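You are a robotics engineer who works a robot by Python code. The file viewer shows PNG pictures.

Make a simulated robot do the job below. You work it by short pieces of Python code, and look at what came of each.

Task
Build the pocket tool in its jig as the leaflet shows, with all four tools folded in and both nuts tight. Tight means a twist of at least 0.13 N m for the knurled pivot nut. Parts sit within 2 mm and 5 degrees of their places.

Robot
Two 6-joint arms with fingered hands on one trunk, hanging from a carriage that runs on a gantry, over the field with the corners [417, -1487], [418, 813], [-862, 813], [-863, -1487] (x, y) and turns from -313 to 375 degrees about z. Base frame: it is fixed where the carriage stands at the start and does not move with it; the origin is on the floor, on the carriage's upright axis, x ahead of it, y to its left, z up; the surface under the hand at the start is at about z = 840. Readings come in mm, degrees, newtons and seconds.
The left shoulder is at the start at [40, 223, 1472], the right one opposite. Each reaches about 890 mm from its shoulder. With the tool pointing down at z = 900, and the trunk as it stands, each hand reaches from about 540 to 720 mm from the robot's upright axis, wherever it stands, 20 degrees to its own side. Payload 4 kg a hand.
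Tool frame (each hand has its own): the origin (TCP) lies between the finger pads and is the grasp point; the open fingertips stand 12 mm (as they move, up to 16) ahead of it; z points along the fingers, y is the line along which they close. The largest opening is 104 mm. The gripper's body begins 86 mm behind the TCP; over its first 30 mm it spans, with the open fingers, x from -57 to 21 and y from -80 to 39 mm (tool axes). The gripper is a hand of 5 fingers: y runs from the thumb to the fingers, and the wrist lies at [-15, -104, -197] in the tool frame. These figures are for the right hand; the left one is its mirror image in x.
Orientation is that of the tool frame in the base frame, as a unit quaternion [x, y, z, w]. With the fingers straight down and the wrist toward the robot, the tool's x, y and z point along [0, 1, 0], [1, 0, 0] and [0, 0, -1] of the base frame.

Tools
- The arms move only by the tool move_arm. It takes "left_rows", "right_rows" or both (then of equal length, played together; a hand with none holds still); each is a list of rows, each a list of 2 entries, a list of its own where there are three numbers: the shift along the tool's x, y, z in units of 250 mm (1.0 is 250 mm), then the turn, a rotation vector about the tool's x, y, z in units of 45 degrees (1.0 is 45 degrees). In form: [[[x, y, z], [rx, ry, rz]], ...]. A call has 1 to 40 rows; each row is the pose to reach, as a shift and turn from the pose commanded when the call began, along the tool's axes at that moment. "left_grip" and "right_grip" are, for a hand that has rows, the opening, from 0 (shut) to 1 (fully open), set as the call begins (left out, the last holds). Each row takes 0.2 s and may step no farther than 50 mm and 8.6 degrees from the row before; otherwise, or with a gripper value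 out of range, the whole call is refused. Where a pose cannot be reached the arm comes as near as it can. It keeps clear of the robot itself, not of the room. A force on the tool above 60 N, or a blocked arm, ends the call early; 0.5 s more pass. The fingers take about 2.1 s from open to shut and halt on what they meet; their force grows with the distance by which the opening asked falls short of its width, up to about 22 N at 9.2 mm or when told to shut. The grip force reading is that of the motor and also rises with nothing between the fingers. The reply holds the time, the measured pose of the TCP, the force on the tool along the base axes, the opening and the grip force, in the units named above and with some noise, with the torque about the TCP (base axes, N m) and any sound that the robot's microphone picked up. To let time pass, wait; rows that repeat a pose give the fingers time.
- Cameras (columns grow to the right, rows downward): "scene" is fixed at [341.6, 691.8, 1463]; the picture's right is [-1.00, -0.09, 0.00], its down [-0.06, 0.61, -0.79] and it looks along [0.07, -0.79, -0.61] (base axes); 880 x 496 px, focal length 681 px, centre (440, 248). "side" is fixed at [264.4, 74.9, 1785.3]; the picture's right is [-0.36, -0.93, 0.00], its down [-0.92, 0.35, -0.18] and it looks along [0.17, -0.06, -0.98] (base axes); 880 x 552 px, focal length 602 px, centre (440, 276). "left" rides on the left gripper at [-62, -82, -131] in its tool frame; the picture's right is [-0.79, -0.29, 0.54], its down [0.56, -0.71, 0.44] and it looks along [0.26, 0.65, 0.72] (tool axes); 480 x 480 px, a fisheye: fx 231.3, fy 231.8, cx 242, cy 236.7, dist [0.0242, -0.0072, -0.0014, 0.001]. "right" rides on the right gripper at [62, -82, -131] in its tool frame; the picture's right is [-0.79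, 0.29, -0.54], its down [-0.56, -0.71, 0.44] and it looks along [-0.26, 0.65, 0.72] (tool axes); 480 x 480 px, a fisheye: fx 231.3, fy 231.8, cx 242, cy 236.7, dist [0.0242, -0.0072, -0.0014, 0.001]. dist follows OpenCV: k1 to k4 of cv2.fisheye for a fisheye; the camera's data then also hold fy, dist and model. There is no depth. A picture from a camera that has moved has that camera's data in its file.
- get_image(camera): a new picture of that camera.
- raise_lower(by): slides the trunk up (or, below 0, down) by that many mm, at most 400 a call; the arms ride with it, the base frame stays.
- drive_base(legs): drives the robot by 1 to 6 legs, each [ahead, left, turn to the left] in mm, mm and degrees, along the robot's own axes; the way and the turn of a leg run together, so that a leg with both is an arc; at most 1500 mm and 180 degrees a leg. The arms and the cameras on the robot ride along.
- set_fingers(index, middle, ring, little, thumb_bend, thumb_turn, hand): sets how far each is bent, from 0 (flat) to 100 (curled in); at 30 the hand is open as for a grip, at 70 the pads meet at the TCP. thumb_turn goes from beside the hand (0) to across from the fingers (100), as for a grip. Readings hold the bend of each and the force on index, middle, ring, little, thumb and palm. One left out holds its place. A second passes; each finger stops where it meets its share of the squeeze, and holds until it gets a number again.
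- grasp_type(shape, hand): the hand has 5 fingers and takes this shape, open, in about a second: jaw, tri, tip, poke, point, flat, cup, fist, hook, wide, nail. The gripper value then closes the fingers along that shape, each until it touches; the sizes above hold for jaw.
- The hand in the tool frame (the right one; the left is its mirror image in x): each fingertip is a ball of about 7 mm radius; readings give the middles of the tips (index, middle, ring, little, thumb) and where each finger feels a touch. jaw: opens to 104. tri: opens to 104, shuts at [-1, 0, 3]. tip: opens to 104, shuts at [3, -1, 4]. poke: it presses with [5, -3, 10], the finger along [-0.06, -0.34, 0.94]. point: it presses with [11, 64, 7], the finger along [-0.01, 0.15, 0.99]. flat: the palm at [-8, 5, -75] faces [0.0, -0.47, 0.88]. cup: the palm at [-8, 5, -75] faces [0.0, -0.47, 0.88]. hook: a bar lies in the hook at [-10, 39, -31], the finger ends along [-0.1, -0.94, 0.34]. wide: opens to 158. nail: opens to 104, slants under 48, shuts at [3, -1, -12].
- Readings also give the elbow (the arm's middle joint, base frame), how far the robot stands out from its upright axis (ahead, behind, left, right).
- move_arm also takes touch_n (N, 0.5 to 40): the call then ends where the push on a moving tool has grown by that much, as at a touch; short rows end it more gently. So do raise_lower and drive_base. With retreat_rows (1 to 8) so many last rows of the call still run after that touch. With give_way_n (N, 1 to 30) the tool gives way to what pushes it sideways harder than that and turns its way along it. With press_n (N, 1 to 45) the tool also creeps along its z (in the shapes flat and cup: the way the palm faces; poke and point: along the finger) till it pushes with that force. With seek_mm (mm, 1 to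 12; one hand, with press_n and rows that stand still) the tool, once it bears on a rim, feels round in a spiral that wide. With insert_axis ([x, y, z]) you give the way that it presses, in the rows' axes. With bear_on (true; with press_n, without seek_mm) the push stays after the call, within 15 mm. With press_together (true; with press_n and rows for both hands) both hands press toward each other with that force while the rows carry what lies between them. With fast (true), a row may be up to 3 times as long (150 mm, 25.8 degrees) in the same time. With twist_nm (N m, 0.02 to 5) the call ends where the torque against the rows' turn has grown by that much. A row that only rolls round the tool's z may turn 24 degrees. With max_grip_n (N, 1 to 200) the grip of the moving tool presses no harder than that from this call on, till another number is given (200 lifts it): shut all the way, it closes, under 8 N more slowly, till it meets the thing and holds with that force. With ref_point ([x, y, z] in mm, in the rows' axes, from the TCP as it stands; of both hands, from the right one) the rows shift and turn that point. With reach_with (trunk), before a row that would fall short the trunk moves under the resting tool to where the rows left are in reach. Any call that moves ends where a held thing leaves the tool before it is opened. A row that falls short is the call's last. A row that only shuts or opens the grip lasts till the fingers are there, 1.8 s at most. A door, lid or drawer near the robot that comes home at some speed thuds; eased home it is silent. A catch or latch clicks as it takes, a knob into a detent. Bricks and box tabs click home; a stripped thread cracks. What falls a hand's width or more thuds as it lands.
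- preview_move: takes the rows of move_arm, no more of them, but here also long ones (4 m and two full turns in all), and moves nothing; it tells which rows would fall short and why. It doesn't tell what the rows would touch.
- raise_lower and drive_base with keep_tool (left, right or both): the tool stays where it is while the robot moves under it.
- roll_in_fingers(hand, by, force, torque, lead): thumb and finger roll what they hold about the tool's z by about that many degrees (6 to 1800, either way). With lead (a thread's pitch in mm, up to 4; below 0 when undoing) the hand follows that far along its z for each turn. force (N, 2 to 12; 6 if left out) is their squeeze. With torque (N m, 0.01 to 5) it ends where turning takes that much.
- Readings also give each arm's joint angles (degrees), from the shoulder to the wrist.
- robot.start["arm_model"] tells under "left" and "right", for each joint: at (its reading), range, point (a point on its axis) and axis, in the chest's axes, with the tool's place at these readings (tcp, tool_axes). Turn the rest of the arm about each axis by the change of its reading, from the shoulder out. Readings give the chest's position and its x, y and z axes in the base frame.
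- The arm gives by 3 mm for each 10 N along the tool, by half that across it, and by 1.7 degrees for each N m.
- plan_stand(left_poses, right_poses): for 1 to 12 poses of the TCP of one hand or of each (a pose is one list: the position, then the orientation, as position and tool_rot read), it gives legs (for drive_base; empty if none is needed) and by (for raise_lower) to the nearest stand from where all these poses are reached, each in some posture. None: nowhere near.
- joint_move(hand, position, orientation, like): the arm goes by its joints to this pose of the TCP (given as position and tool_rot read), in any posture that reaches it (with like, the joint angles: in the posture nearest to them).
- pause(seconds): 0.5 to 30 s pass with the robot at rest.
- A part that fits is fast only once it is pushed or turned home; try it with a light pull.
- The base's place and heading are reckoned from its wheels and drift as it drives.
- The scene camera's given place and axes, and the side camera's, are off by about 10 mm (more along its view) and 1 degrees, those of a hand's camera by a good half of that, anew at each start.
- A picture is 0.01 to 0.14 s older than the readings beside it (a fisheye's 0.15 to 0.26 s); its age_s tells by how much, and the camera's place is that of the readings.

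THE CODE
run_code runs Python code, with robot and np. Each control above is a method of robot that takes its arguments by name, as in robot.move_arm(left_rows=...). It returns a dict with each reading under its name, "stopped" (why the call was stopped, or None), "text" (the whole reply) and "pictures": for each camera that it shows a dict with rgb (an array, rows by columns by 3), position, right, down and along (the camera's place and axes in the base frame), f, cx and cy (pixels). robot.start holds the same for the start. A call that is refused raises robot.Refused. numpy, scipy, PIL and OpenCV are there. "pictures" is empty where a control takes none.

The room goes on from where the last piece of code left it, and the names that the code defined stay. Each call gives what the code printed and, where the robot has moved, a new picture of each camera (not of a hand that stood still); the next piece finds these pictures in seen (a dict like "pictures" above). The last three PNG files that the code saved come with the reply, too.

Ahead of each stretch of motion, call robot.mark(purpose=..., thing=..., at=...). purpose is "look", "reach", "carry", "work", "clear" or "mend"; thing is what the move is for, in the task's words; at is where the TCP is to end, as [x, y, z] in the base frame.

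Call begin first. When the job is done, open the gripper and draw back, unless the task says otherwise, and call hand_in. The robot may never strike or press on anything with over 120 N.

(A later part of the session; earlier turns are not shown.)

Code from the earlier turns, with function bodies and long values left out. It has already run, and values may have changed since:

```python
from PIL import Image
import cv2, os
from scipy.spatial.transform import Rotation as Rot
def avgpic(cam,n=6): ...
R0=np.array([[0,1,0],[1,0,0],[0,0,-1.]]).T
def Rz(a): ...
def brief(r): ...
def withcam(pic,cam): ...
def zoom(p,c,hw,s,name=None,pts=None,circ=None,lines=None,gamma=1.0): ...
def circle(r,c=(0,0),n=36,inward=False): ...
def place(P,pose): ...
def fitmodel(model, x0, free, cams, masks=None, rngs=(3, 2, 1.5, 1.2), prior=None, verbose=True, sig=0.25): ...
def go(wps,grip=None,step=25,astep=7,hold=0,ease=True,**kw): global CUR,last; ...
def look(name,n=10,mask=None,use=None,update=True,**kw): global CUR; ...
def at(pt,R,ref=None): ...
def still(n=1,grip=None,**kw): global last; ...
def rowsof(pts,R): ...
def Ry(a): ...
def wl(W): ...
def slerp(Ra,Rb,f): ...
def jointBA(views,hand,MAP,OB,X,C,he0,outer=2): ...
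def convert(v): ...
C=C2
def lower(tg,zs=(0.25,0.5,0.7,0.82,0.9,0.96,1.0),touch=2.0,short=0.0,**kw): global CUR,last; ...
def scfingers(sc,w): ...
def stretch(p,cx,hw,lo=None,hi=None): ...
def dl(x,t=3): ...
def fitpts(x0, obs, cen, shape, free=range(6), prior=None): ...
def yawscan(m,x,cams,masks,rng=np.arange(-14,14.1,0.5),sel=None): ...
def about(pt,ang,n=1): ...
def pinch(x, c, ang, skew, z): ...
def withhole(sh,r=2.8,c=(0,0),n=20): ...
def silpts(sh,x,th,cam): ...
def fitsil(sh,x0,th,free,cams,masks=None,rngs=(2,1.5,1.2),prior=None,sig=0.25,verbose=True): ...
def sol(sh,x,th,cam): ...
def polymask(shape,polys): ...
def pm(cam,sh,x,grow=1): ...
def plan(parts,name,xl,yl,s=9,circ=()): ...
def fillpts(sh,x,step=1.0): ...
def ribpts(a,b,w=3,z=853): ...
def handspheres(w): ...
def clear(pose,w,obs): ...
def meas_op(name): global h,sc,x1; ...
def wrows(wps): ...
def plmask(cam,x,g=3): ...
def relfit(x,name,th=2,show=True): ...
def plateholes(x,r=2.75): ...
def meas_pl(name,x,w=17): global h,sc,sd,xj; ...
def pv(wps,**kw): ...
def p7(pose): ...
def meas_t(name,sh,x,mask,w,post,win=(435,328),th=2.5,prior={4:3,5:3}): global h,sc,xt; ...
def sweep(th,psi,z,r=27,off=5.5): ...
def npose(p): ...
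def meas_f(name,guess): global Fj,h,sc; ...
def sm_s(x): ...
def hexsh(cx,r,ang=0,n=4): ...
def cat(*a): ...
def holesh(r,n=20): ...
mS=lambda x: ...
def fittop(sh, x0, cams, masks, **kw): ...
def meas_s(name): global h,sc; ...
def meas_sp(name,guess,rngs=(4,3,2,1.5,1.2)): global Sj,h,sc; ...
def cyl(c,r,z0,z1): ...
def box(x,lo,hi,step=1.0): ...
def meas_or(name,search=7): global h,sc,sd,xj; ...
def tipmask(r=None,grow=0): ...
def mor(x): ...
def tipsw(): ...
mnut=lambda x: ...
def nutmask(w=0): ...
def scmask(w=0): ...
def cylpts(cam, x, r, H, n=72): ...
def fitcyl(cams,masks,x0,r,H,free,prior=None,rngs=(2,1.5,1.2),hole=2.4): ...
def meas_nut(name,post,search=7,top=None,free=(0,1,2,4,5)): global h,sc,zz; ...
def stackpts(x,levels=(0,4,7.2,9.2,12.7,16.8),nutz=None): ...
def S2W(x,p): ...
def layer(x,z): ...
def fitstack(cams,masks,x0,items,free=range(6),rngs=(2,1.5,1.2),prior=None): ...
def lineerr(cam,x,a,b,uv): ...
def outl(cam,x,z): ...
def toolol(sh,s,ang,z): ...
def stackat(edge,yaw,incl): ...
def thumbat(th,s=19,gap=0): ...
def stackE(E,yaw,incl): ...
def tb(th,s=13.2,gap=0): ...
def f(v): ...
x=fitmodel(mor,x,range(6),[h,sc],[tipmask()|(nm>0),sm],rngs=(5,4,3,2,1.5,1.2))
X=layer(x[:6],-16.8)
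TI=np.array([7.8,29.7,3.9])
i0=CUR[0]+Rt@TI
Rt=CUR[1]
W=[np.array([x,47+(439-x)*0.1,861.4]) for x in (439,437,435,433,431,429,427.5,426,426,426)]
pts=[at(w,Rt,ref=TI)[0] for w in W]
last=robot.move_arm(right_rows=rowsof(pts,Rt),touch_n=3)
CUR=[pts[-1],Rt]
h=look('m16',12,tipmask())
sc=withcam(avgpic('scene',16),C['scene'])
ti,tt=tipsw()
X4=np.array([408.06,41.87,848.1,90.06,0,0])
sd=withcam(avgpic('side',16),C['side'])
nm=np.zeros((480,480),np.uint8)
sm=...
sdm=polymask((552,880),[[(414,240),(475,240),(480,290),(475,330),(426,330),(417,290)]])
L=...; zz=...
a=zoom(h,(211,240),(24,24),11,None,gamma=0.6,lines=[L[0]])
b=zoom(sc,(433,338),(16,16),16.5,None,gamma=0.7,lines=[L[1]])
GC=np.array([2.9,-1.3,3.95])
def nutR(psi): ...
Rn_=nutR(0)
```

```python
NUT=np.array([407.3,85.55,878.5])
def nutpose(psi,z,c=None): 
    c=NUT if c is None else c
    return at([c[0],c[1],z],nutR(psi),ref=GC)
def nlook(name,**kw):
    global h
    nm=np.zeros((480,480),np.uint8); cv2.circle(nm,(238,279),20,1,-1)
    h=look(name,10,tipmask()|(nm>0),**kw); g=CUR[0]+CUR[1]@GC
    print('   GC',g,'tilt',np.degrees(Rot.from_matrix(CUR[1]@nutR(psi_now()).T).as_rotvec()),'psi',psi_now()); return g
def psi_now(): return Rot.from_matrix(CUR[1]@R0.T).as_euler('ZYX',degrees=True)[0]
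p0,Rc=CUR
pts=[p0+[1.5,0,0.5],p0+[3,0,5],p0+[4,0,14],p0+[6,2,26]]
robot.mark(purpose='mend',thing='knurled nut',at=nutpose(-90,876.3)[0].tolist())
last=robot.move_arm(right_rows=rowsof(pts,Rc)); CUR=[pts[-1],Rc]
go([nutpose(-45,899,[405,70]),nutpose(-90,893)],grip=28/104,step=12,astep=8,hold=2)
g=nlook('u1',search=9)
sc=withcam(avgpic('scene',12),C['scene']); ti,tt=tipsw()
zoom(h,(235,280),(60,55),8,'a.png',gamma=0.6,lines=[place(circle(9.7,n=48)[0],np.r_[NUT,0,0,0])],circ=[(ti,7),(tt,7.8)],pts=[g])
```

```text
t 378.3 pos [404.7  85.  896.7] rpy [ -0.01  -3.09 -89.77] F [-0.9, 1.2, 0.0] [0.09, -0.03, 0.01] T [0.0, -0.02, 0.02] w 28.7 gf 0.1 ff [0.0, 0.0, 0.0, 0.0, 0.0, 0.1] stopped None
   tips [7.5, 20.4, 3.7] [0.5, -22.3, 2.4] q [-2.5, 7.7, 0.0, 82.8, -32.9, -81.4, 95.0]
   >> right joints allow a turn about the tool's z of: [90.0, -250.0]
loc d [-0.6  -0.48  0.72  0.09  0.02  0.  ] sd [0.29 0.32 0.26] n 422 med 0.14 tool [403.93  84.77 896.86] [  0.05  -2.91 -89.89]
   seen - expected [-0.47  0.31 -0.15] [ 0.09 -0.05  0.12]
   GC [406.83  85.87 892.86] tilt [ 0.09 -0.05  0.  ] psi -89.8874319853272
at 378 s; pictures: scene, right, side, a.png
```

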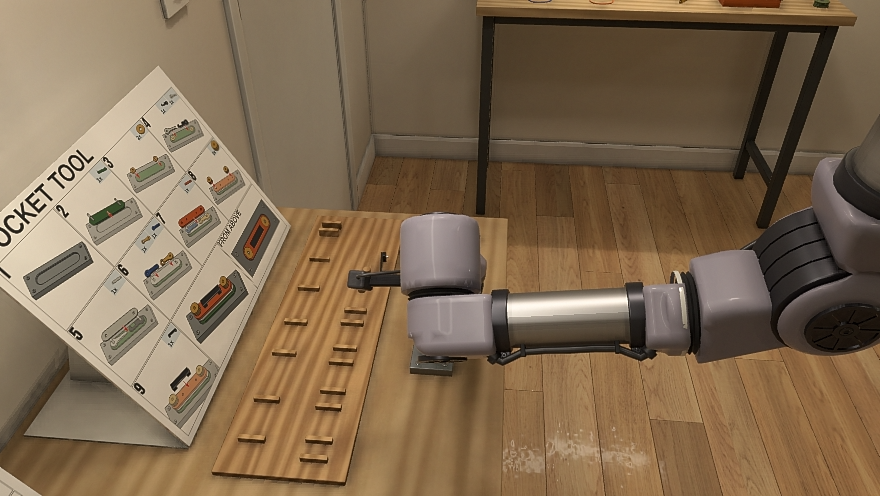

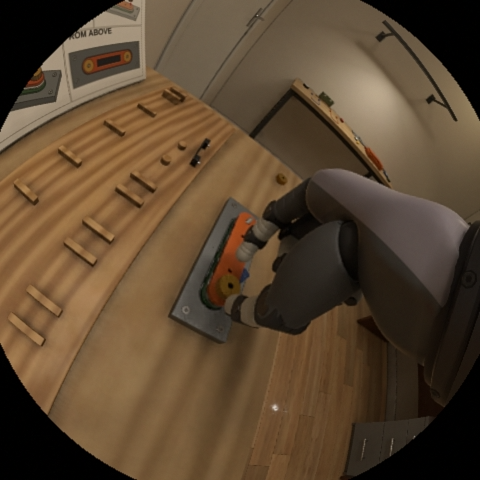

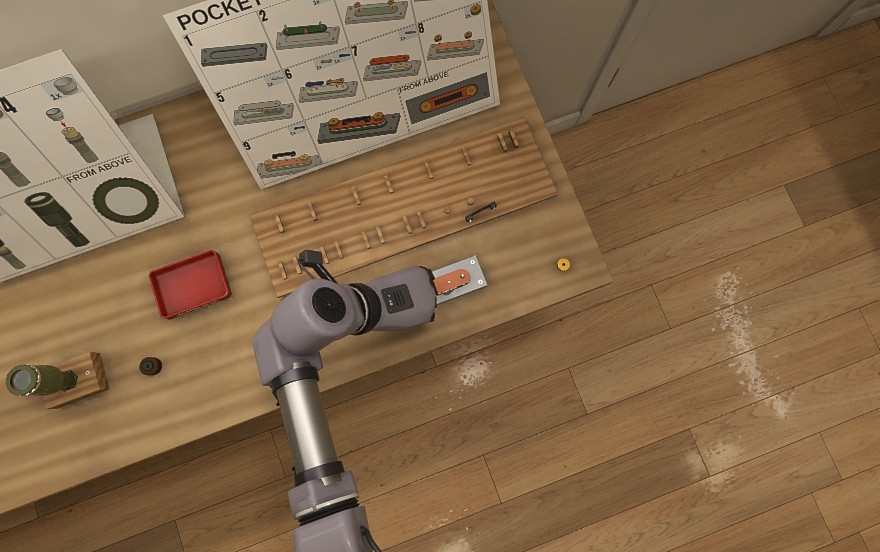

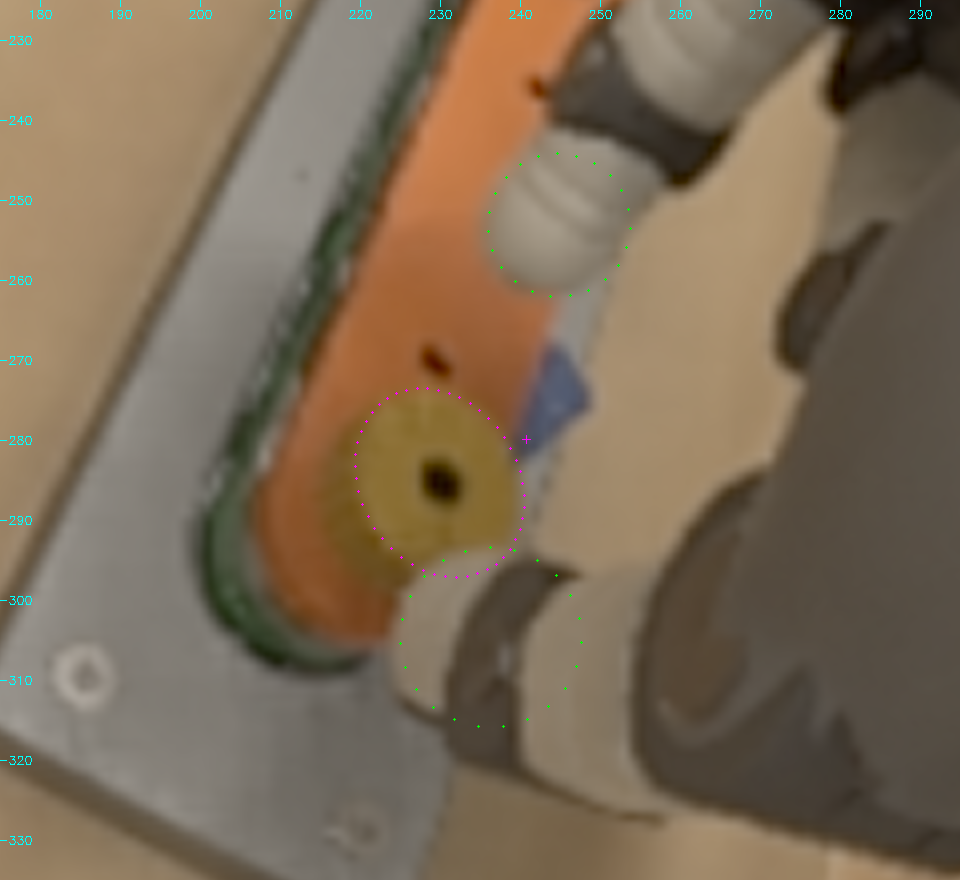

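```python
go([nutpose(-90,876.5)],step=4,hold=2,touch_n=2)
g=nlook('u2')
def nutfit(name='a.png',top=None,usesc=False):
    global zz,sc
    cams=[h]; masks=[nutmask()]
    if usesc: sc=withcam(avgpic('scene',12),C['scene']); cams.append(sc); masks.append(scmask())
    zz,L=fitcyl(cams,masks,np.r_[NUT[:2],top or NUT[2],0,0,0],9.66,7.97,[0,1,2] if usesc else [0,1],hole=2.47,rngs=(2.5,2,1.5,1.2))
    ti,tt=tipsw()
    return zoom(h,(236,278),(42,42),10,name,gamma=0.6,lines=[L[0]],circ=[(ti,7),(tt,7.8)],pts=[CUR[0]+CUR[1]@GC])
nutfit('a.png')
err=np.r_[zz[:2]-g[:2],876.4-g[2]]; print('err',err)
if np.abs(err).max()>0.5: go([nutpose(-90,876.4,zz)],hold=1)
still(5,grip=0.0,max_grip_n=6)
g=nlook('u3'); nutfit('b.png'); print(tipsw())
```

```text
t 380.1 pos [406.   84.5 881.9] rpy [  0.11  -2.75 -90.  ] F [-0.2, 0.0, 0.2] [-0.16, 0.24, -0.55] T [-0.03, -0.01, -0.01] w 28.7 gf 0.1 ff [0.0, 0.0, 0.0, 0.1, 0.2, 0.0] stopped None
   tips [7.5, 20.4, 3.7] [0.5, -22.3, 2.4] q [-1.6, 7.4, 0.0, 79.0, -33.0, -79.0, 96.6]
   >> right joints allow a turn about the tool's z of: [90.0, -250.0]
loc d [ 0.27  0.36 -0.43  0.12 -0.02 -0.03] sd [0.27 0.29 0.27] n 423 med 0.16 tool [405.75  84.65 881.29] [ -0.09  -2.63 -90.09]
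   seen - expected [1.35 0.19 0.78] [ 0.37  0.09 -0.1 ]
   GC [408.65  85.76 877.28] tilt [ 0.37  0.09 -0.  ] psi -90.09264870175568
cyl [407.2   85.57 878.5    0.     0.     0.     9.66   7.97   2.47] sd [0.06 0.07] [(98, 0.16)]
err [-1.45 -0.19 -0.88]
t 380.6 pos [403.4  83.4 881. ] rpy [  0.12  -3.32 -90.12] F [-0.6, 0.3, 0.4]  T [0.02, 0.01, 0.01] w 28.7 gf 0.1 ff [0.1, 0.1, 0.0, 0.0, 0.0, 0.1] stopped None
   tips [7.5, 20.4, 3.7] [0.5, -22.3, 2.4] q [-2.0, 7.3, 0.0, 78.9, -33.7, -78.7, 97.0]
   >> right joints allow a turn about the tool's z of: [90.0, -250.0]
t 382.6 pos [403.8  83.5 881.1] rpy [  0.11  -3.21 -90.  ] F [0.7, 0.9, 0.2] [0.19, 0.42, -0.11] T [0.0, 0.0, 0.0] w 15.0 gf 3.1 ff [2.5, 0.0, 0.1, 0.0, 2.9, 0.1] stopped None
   tips [7.1, 12.1, 4.7] [-0.8, -17.9, 3.0] q [-2.0, 7.3, 0.0, 78.9, -33.7, -78.7, 97.0]
   >> right joints allow a turn about the tool's z of: [90.0, -250.0]
   touch [[3.8, 7.2, 3.5], None, None, None, [1.9, -11.9, 2.5]]
loc d [-0.12  0.02  1.54  0.11 -0.03  0.  ] sd [0.27 0.29 0.25] n 415 med 0.19 tool [403.68  84.46 880.1 ] [  0.06  -3.08 -90.08]
   seen - expected [-0.62 -0.02 -0.32] [-0.08 -0.06 -0.08]
   GC [406.59  85.55 876.09] tilt [-0.08 -0.06  0.  ] psi -90.07843055778389
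cyl [407.15  85.54 878.5    0.     0.     0.     9.66   7.97   2.47] sd [0.07 0.09] [(79, 0.22)]
[array([410.77,  71.12, 876.11]), array([402.91, 101.18, 876.19])]
at 383 s; pictures: scene, right, side, a.png, b.png
```

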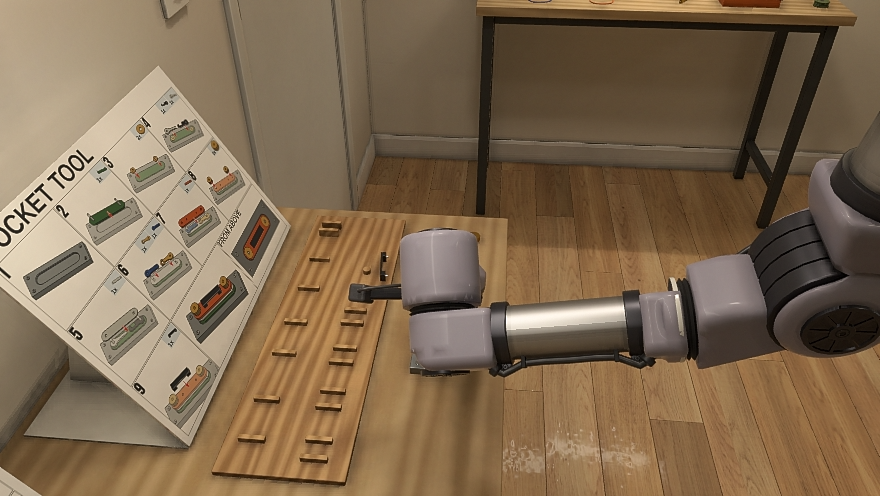

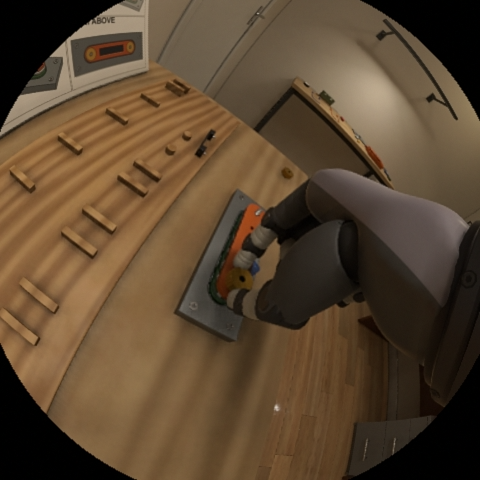

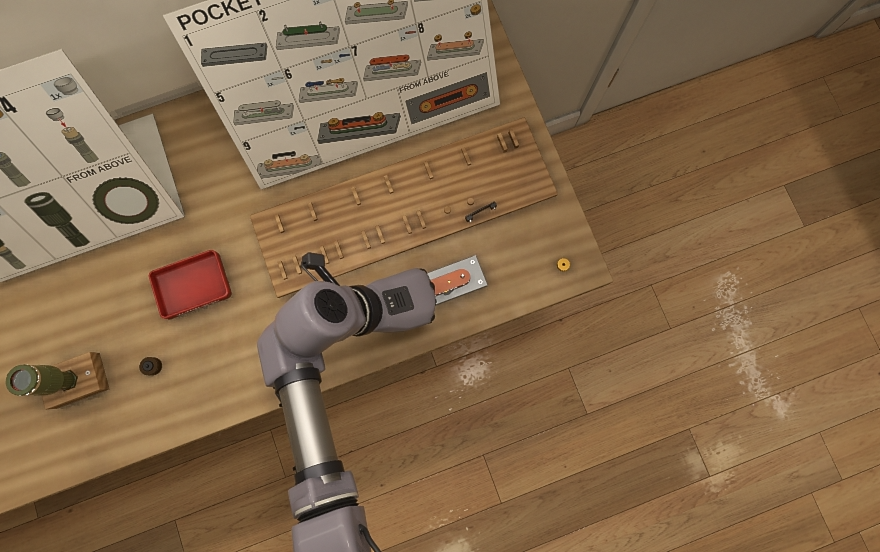

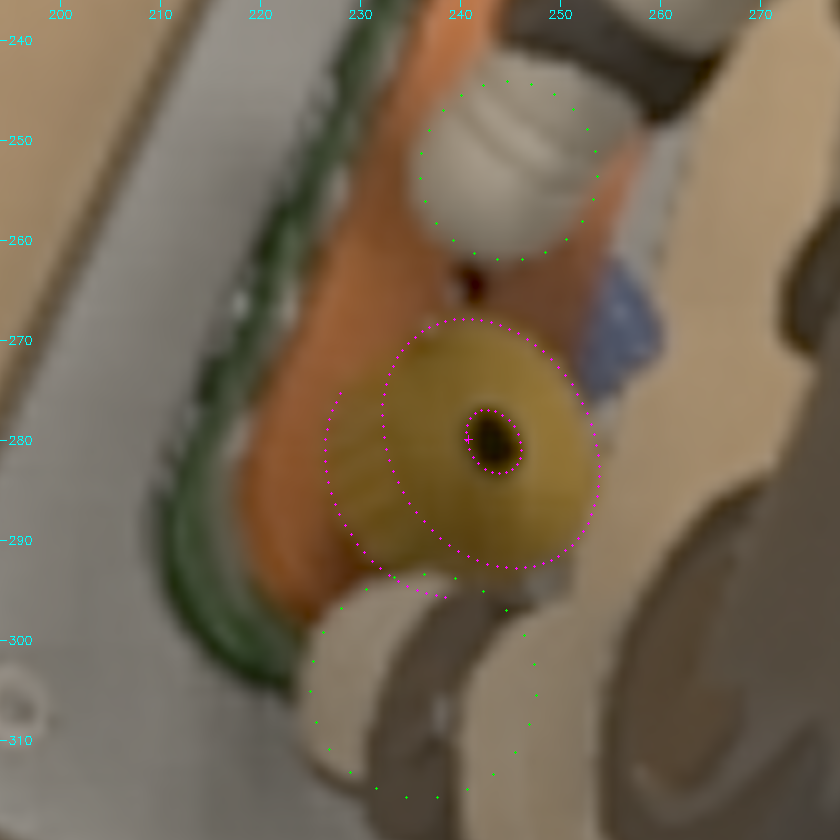

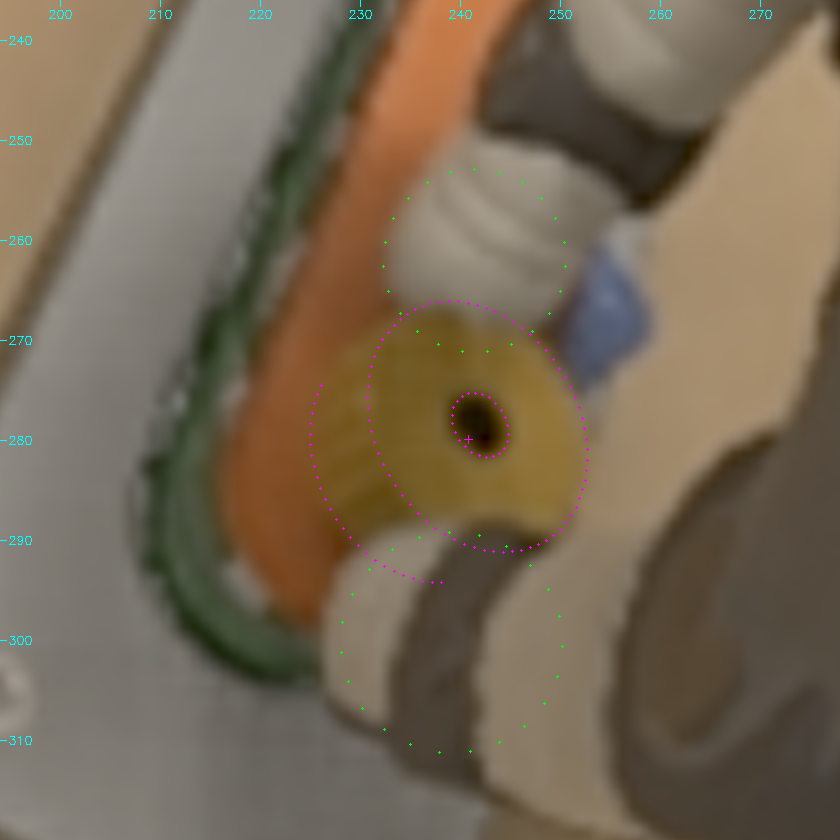

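```python
NUT[:2]=[407.2,85.55]
NG=CUR[1].T@(np.array([NUT[0],NUT[1],876.1])-CUR[0]); print(NG)
def turn(psi1,z1,dpsi=8.0,ref=None,hold=2,**kw):
    global last,CUR
    ref=NG if ref is None else ref
    psi0=psi_now(); g0=CUR[0]+CUR[1]@ref; dR=CUR[1]@nutR(psi0).T
    n=int(np.ceil(abs(psi1-psi0)/dpsi))+1; w=np.ones(n); w[0]=w[-1]=0.5; s=np.cumsum(w)/w.sum()
    g1=np.array([NUT[0],NUT[1],z1]); wps=[]
    for f in s:
        fx=min(1,f*3); p=np.r_[g0[:2]+(g1[:2]-g0[:2])*fx,g0[2]+(z1-g0[2])*f]
        wps.append(at(p,slerp(dR,np.eye(3),fx)@nutR(psi0+(psi1-psi0)*f),ref=ref))
    wps+=[wps[-1]]*hold
    last=robot.move_arm(right_rows=wrows(wps),**kw); brief(last); CUR=[wps[-1][0],wps[-1][1]]; return wps
robot.mark(purpose='mend',thing='knurled nut',at=nutpose(100,876.6)[0].tolist())
turn(-30,876.3,twist_nm=0.1)
print(last.get('right_touch'))
g=nlook('u4'); print('NG',CUR[0]+CUR[1]@NG); nutfit('a.png',usesc=True)
zoom(sc,(433,330),(26,28),14,'b.png',gamma=0.7,lines=[l[::2] for l in stackpts(np.array([407.2,41.6,848.1,90.06,0,0]),(16.8,))])
```

```text
[ 3.51 -1.3   3.94]
t 384.9 pos [405.8  82.5 879.4] rpy [ -0.19  -3.07 -29.84] F [-0.1, 2.0, -0.2] [0.05, 2.27, 0.13] T [0.03, -0.02, -0.07] w 14.6 gf 6.1 ff [4.8, 0.0, 0.1, 0.1, 4.9, 0.1] stopped None
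   tips [6.4, 12.2, 4.4] [0.1, -17.5, 2.8] q [-17.0, 19.4, 0.0, 91.6, -9.5, -42.2, 45.7]
   >> right joints allow a turn about the tool's z of: [150.0, -190.0]
[[4.8, 7.2, 4.6], None, None, None, [1.4, -10.9, 2.4]]
loc d [ 0.74 -0.95  0.9  -0.01 -0.03  0.03] sd [0.29 0.35 0.33] n 337 med 0.31 tool [406.57  81.53 879.93] [ -0.3  -3.  -29.8]
   seen - expected [ 0.18 -0.43 -0.37] [-0.26  0.15  0.19]
   GC [407.06  84.57 875.91] tilt [-0.26  0.15 -0.02] psi -29.797238712337318
NG [407.36  85.11 875.92]
cyl [407.12  85.68 879.45   0.     0.     0.     9.66   7.97   2.47] sd [0.11 0.27 0.32] [(69, 0.24), (86, 0.1)]
at 385 s; pictures: scene, right, side, a.png, b.png
```

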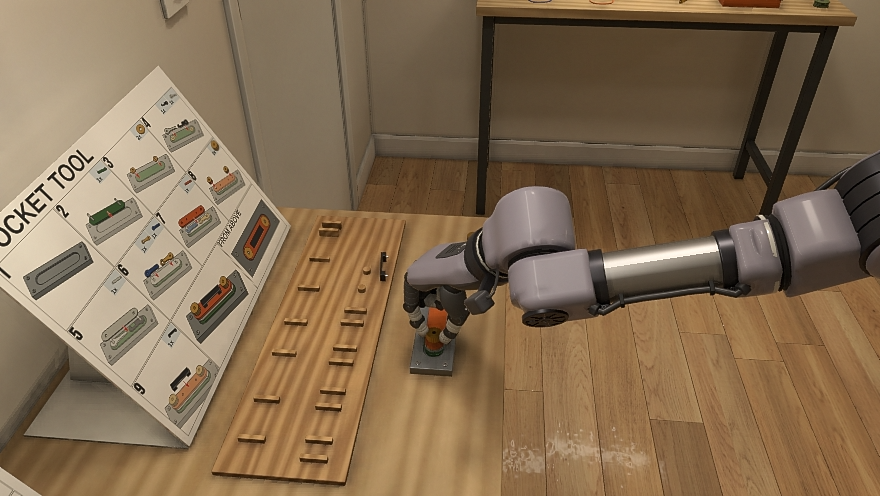

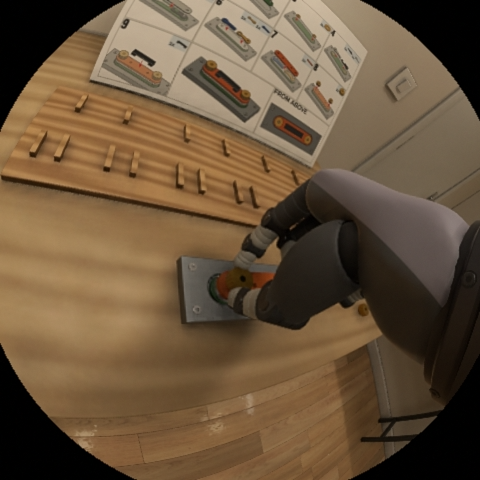

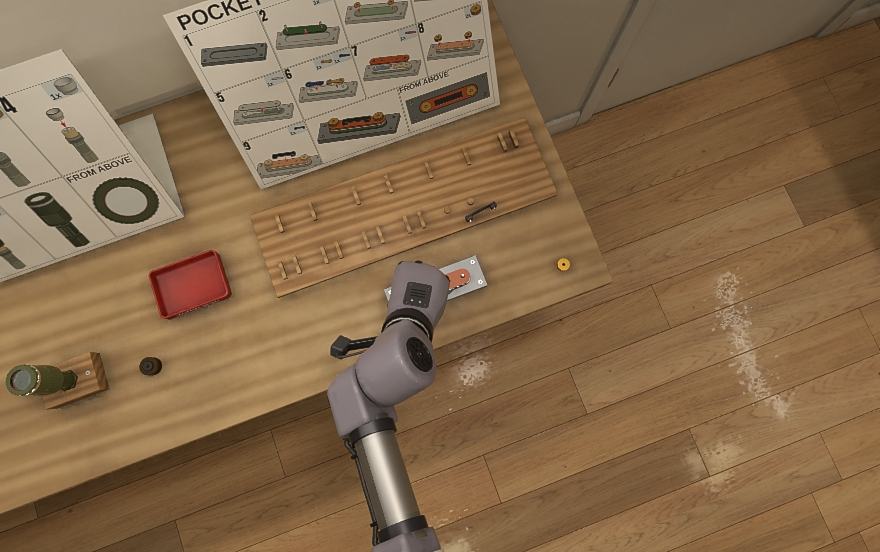

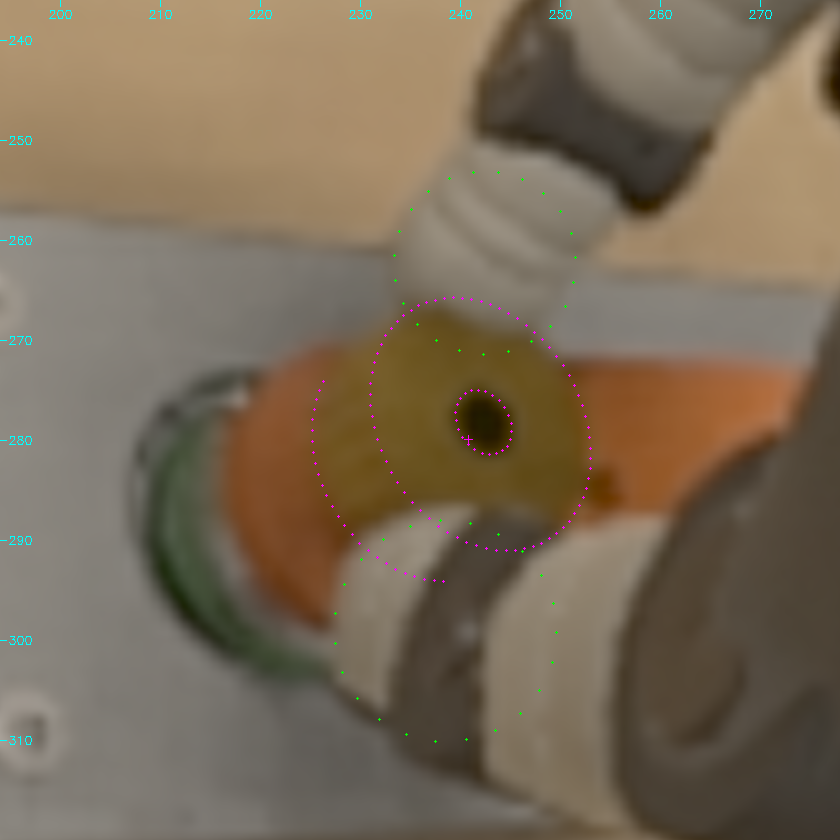

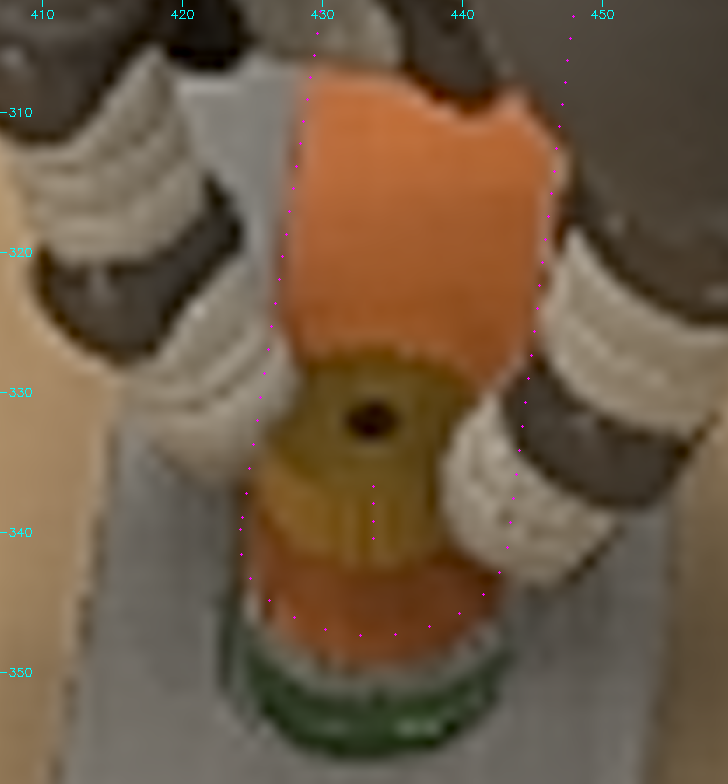

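```python
NUT[:2]=[407.2,86.0]
turn(40,876.7,twist_nm=0.12)
print(last.get('right_touch'))
g=nlook('u5'); print('NG',CUR[0]+CUR[1]@NG); nutfit('a.png',usesc=True,top=879.5)
zoom(sc,(433,330),(26,28),14,'b.png',gamma=0.7,lines=[l[::2] for l in stackpts(np.array([407.2,41.6,848.1,90.06,0,0]),(16.8,))])
```

```text
t 387.4 pos [409.6  83.1 880.6] rpy [-0.25 -3.28 40.06] F [0.3, 2.1, 0.4] [-0.26, 2.25, 0.22] T [0.01, -0.03, -0.01] w 14.5 gf 6.2 ff [5.7, 0.0, 0.0, 0.1, 4.1, 0.1] stopped None
   tips [7.3, 12.1, 4.3] [-0.7, -16.0, 2.9] q [-10.0, 39.1, 0.0, 85.1, 74.9, -50.3, -60.3]
   >> right joints allow a turn about the tool's z of: [220.0, -110.0]
[[6.4, 7.6, 3.8], None, None, None, [0.4, -10.5, 2.7]]
loc d [ 1.61 -0.52  0.56  0.04 -0.02 -0.09] sd [0.3  0.29 0.22] n 430 med 0.19 tool [410.63  82.29 881.81] [-0.26 -3.05 39.76]
   seen - expected [ 0.34 -1.72  1.11] [-0.17 -0.21 -0.25]
   GC [407.95  83.81 877.78] tilt [-0.17 -0.21 -0.01] psi 39.764933718209804
NG [407.56  84.28 877.79]
cyl [408.14  85.12 879.74   0.     0.     0.     9.66   7.97   2.47] sd [0.12 0.07 0.15] [(79, 0.15), (76, 0.3)]
at 387 s; pictures: scene, right, side, a.png, b.png
```

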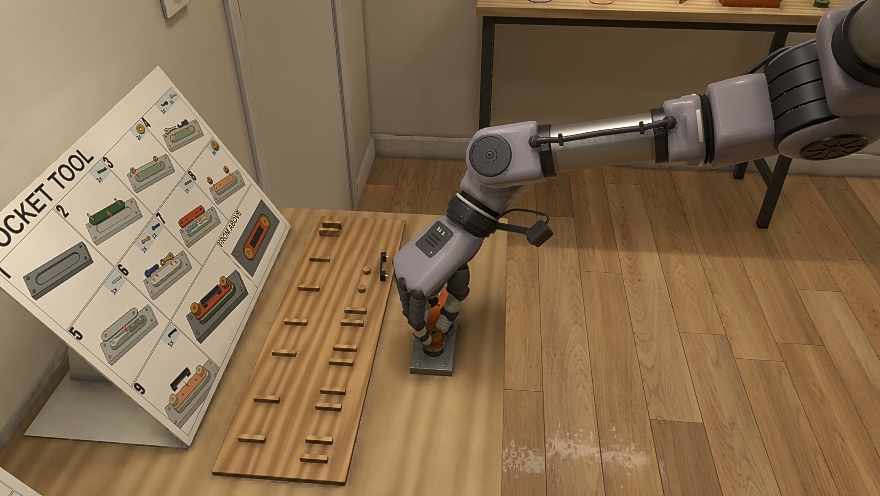

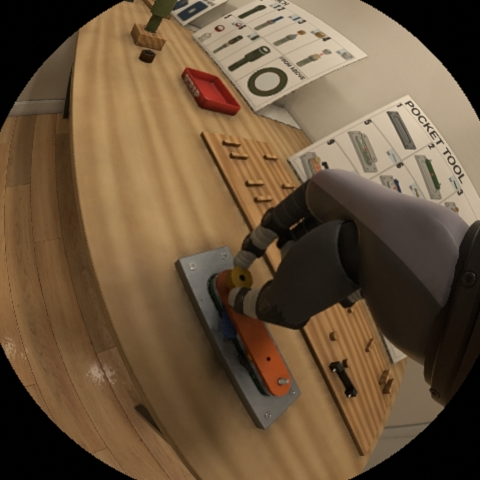

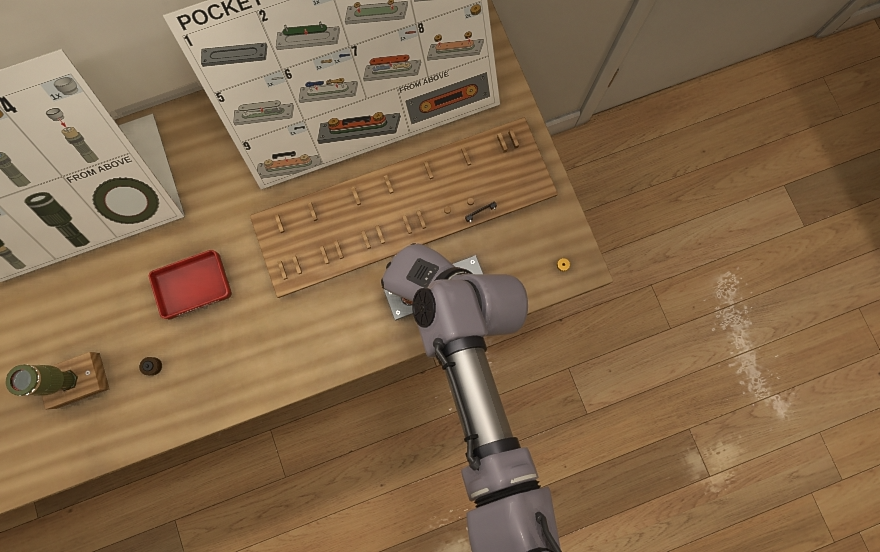

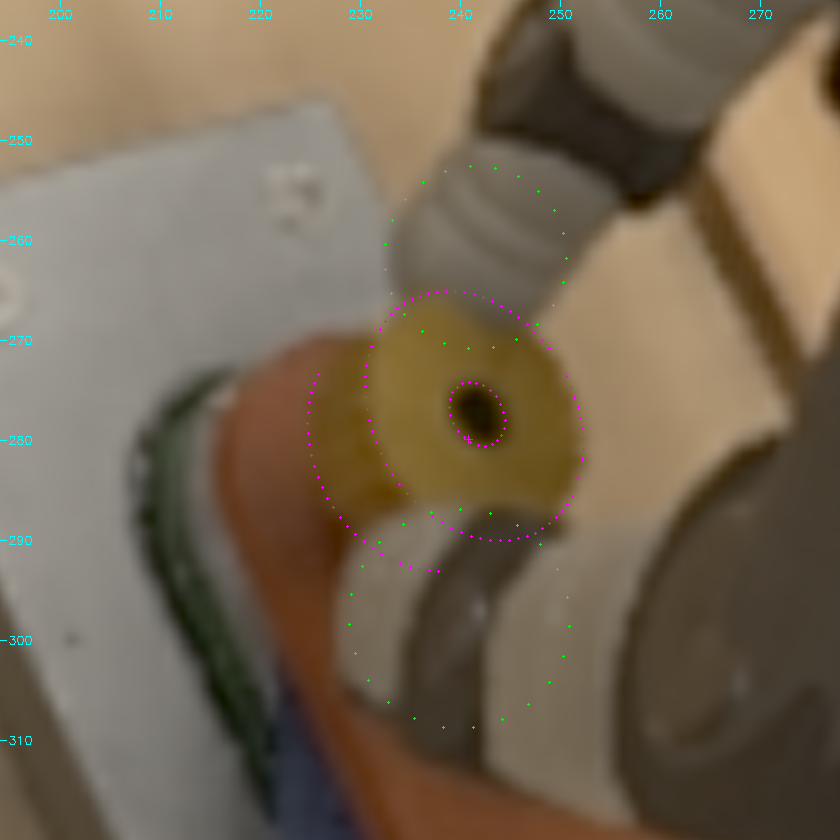

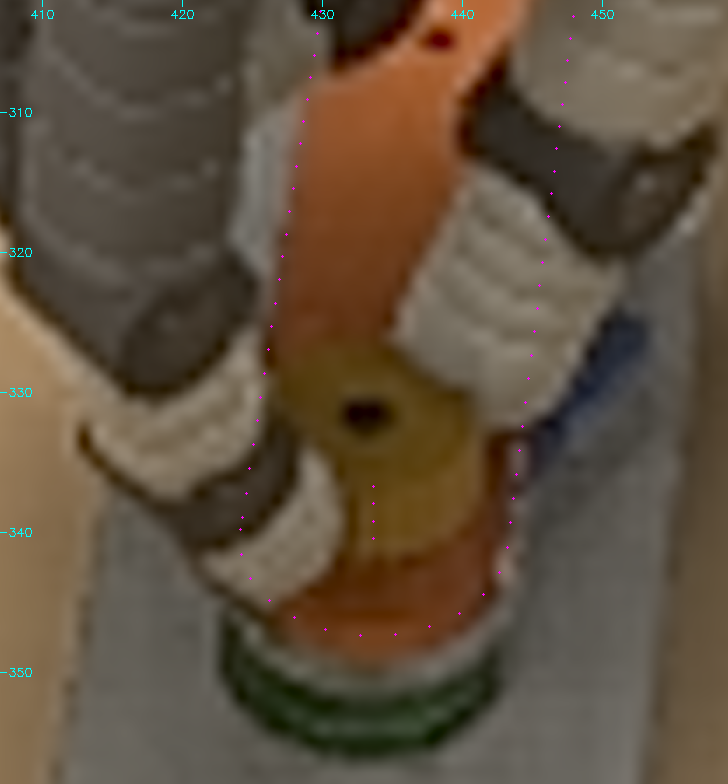

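```python
p0,Rc=CUR
pts=[p0+d for d in ([-0.2,1.2,0],[-0.3,1.4,1],[-0.3,1.4,2],[-0.3,1.4,3],[-0.3,1.4,3],[-0.3,1.4,3])]
last=robot.move_arm(right_rows=rowsof(pts,Rc),touch_n=3); brief(last); print(last.get('right_touch')); CUR=[pts[-1],Rc]
g=nlook('u6'); print('NG',CUR[0]+CUR[1]@NG); nutfit('a.png',usesc=True,top=882.3)
zoom(sc,(433,330),(26,28),14,'b.png',gamma=0.7,lines=[l[::2] for l in stackpts(np.array([407.2,41.6,848.1,90.06,0,0]),(16.8,))])
```

```text
t 388.8 pos [408.9  84.7 884.5] rpy [-0.39 -3.22 39.8 ] F [0.4, 0.2, -1.8] [-0.13, -0.02, -0.88] T [0.0, -0.02, -0.02] w 14.6 gf 5.9 ff [4.9, 0.0, 0.0, 0.1, 5.1, 0.0] stopped None
   tips [6.0, 11.0, 4.0] [-0.7, -17.2, 2.9] q [-10.4, 39.4, 0.0, 86.0, 74.6, -50.2, -59.4]
   >> right joints allow a turn about the tool's z of: [220.0, -110.0]
[[4.6, 7.3, 3.8], None, None, None, [0.6, -10.7, 3.8]]
loc d [ 0.47  0.84  0.66  0.08 -0.03 -0.02] sd [0.29 0.3  0.23] n 425 med 0.23 tool [410.58  83.48 884.54] [-0.35 -3.04 39.78]
   seen - expected [ 0.25 -0.21 -0.27] [-0.08 -0.05  0.01]
   GC [407.91  85.   880.51] tilt [-0.25 -0.25 -0.02] psi 39.78234863204155
NG [407.51  85.46 880.52]
cyl [407.4   85.25 883.05   0.     0.     0.     9.66   7.97   2.47] sd [0.12 0.09 0.14] [(72, 0.27), (76, 0.18)]
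at 389 s; pictures: scene, right, side, a.png, b.png
```

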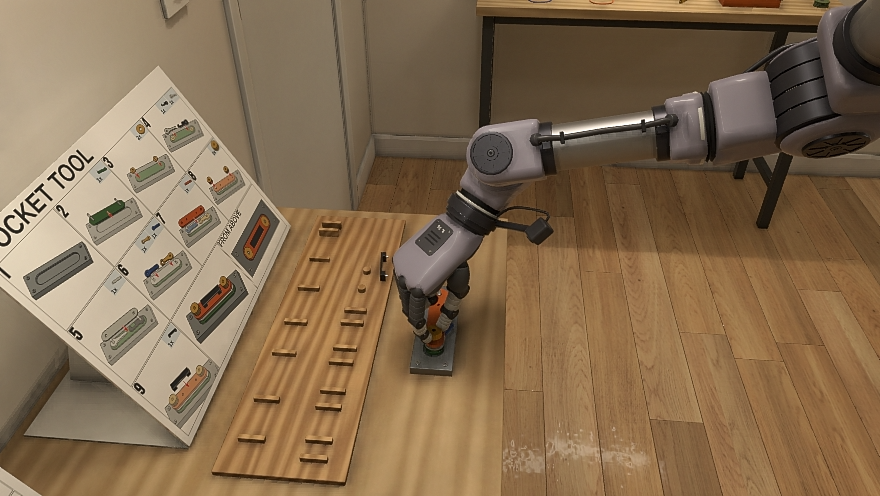

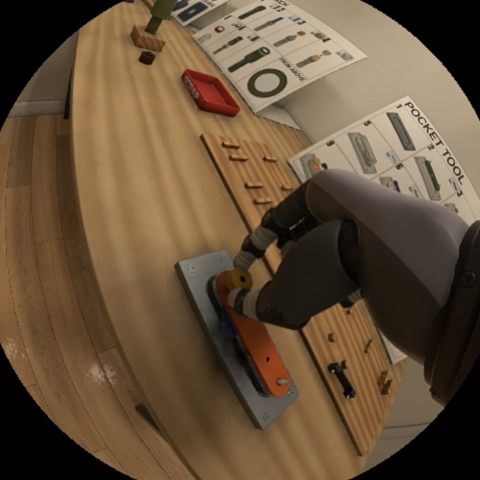

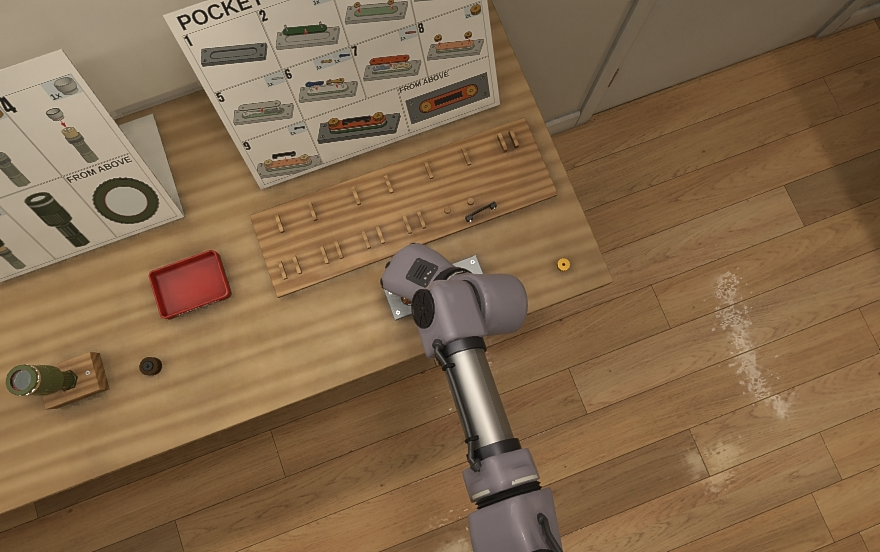

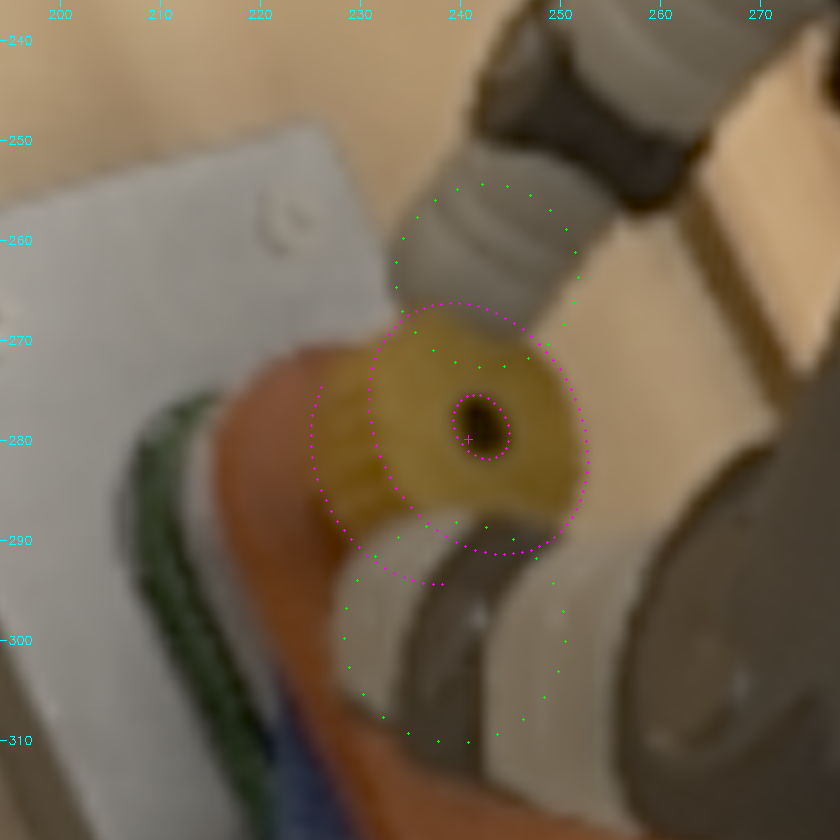

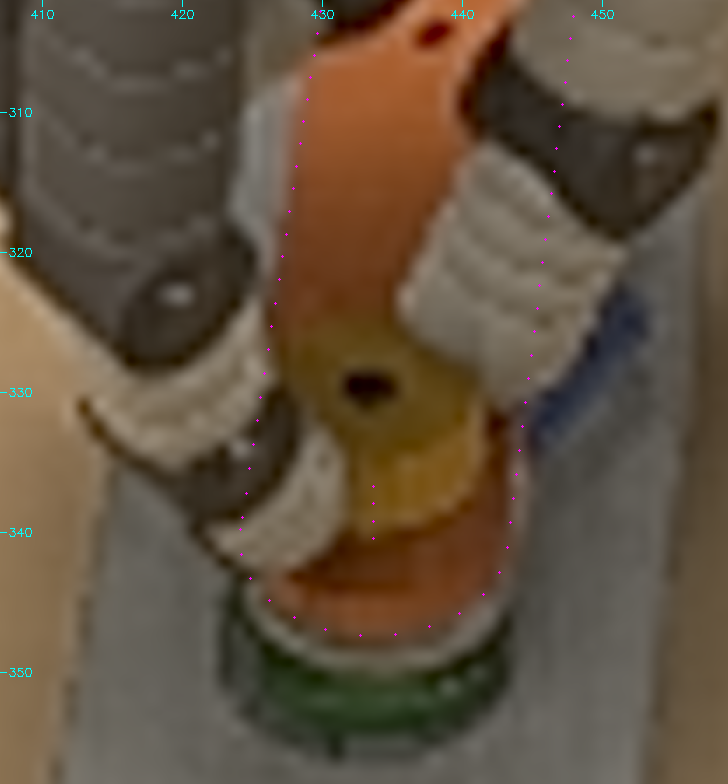

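```python
p0,Rc=CUR
pts=[p0+d for d in ([0,0,-1.5],[0,0,-3],[0,0,-3])]
last=robot.move_arm(right_rows=rowsof(pts,Rc)); CUR=[pts[-1],Rc]
NG=Rc.T@(np.array([407.4,85.3,877.5])-CUR[0]); print(NG)
NUT[:2]=[407.4,85.7]
turn(110,878.0,twist_nm=0.12)
g=nlook('u7'); print('NG',CUR[0]+CUR[1]@NG); nutfit('a.png',usesc=True,top=880.3)
zoom(sc,(433,330),(26,28),14,'b.png',gamma=0.7,lines=[l[::2] for l in stackpts(np.array([407.2,41.6,848.1,90.06,0,0]),(16.8,))])
```

```text
[ 3.46 -1.5   3.95]
t 392.1 pos [410.   90.8 882.1] rpy [ -0.18  -3.58 110.4 ] F [0.8, -1.3, -1.4] [-0.35, -1.5, -1.6] T [0.0, 0.02, -0.02] w 15.0 gf 5.8 ff [4.4, 0.0, 0.1, 0.1, 5.9, 0.1] stopped None
   tips [6.0, 11.0, 4.0] [0.0, -17.9, 2.6] q [23.3, 27.7, 0.0, 48.6, 57.2, -102.4, -129.9]
   >> right joints allow a turn about the tool's z of: [290.0, -40.0]
loc d [-1.29  0.69 -0.91  0.08 -0.14 -0.11] sd [0.33 0.27 0.22] n 313 med 0.15 tool [410.34  89.47 881.23] [ -0.35  -3.44 110.09]
   seen - expected [ 0.13  1.38 -0.79] [ 0.54 -0.18  0.07]
   GC [408.01  87.49 877.19] tilt [ 0.54 -0.17 -0.02] psi 110.09450782094623
NG [407.55  87.11 877.18]
cyl [407.42  86.78 878.81   0.     0.     0.     9.66   7.97   2.47] sd [0.08 0.09 0.09] [(77, 0.19), (53, 0.22)]
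at 392 s; pictures: scene, right, side, a.png, b.png
```

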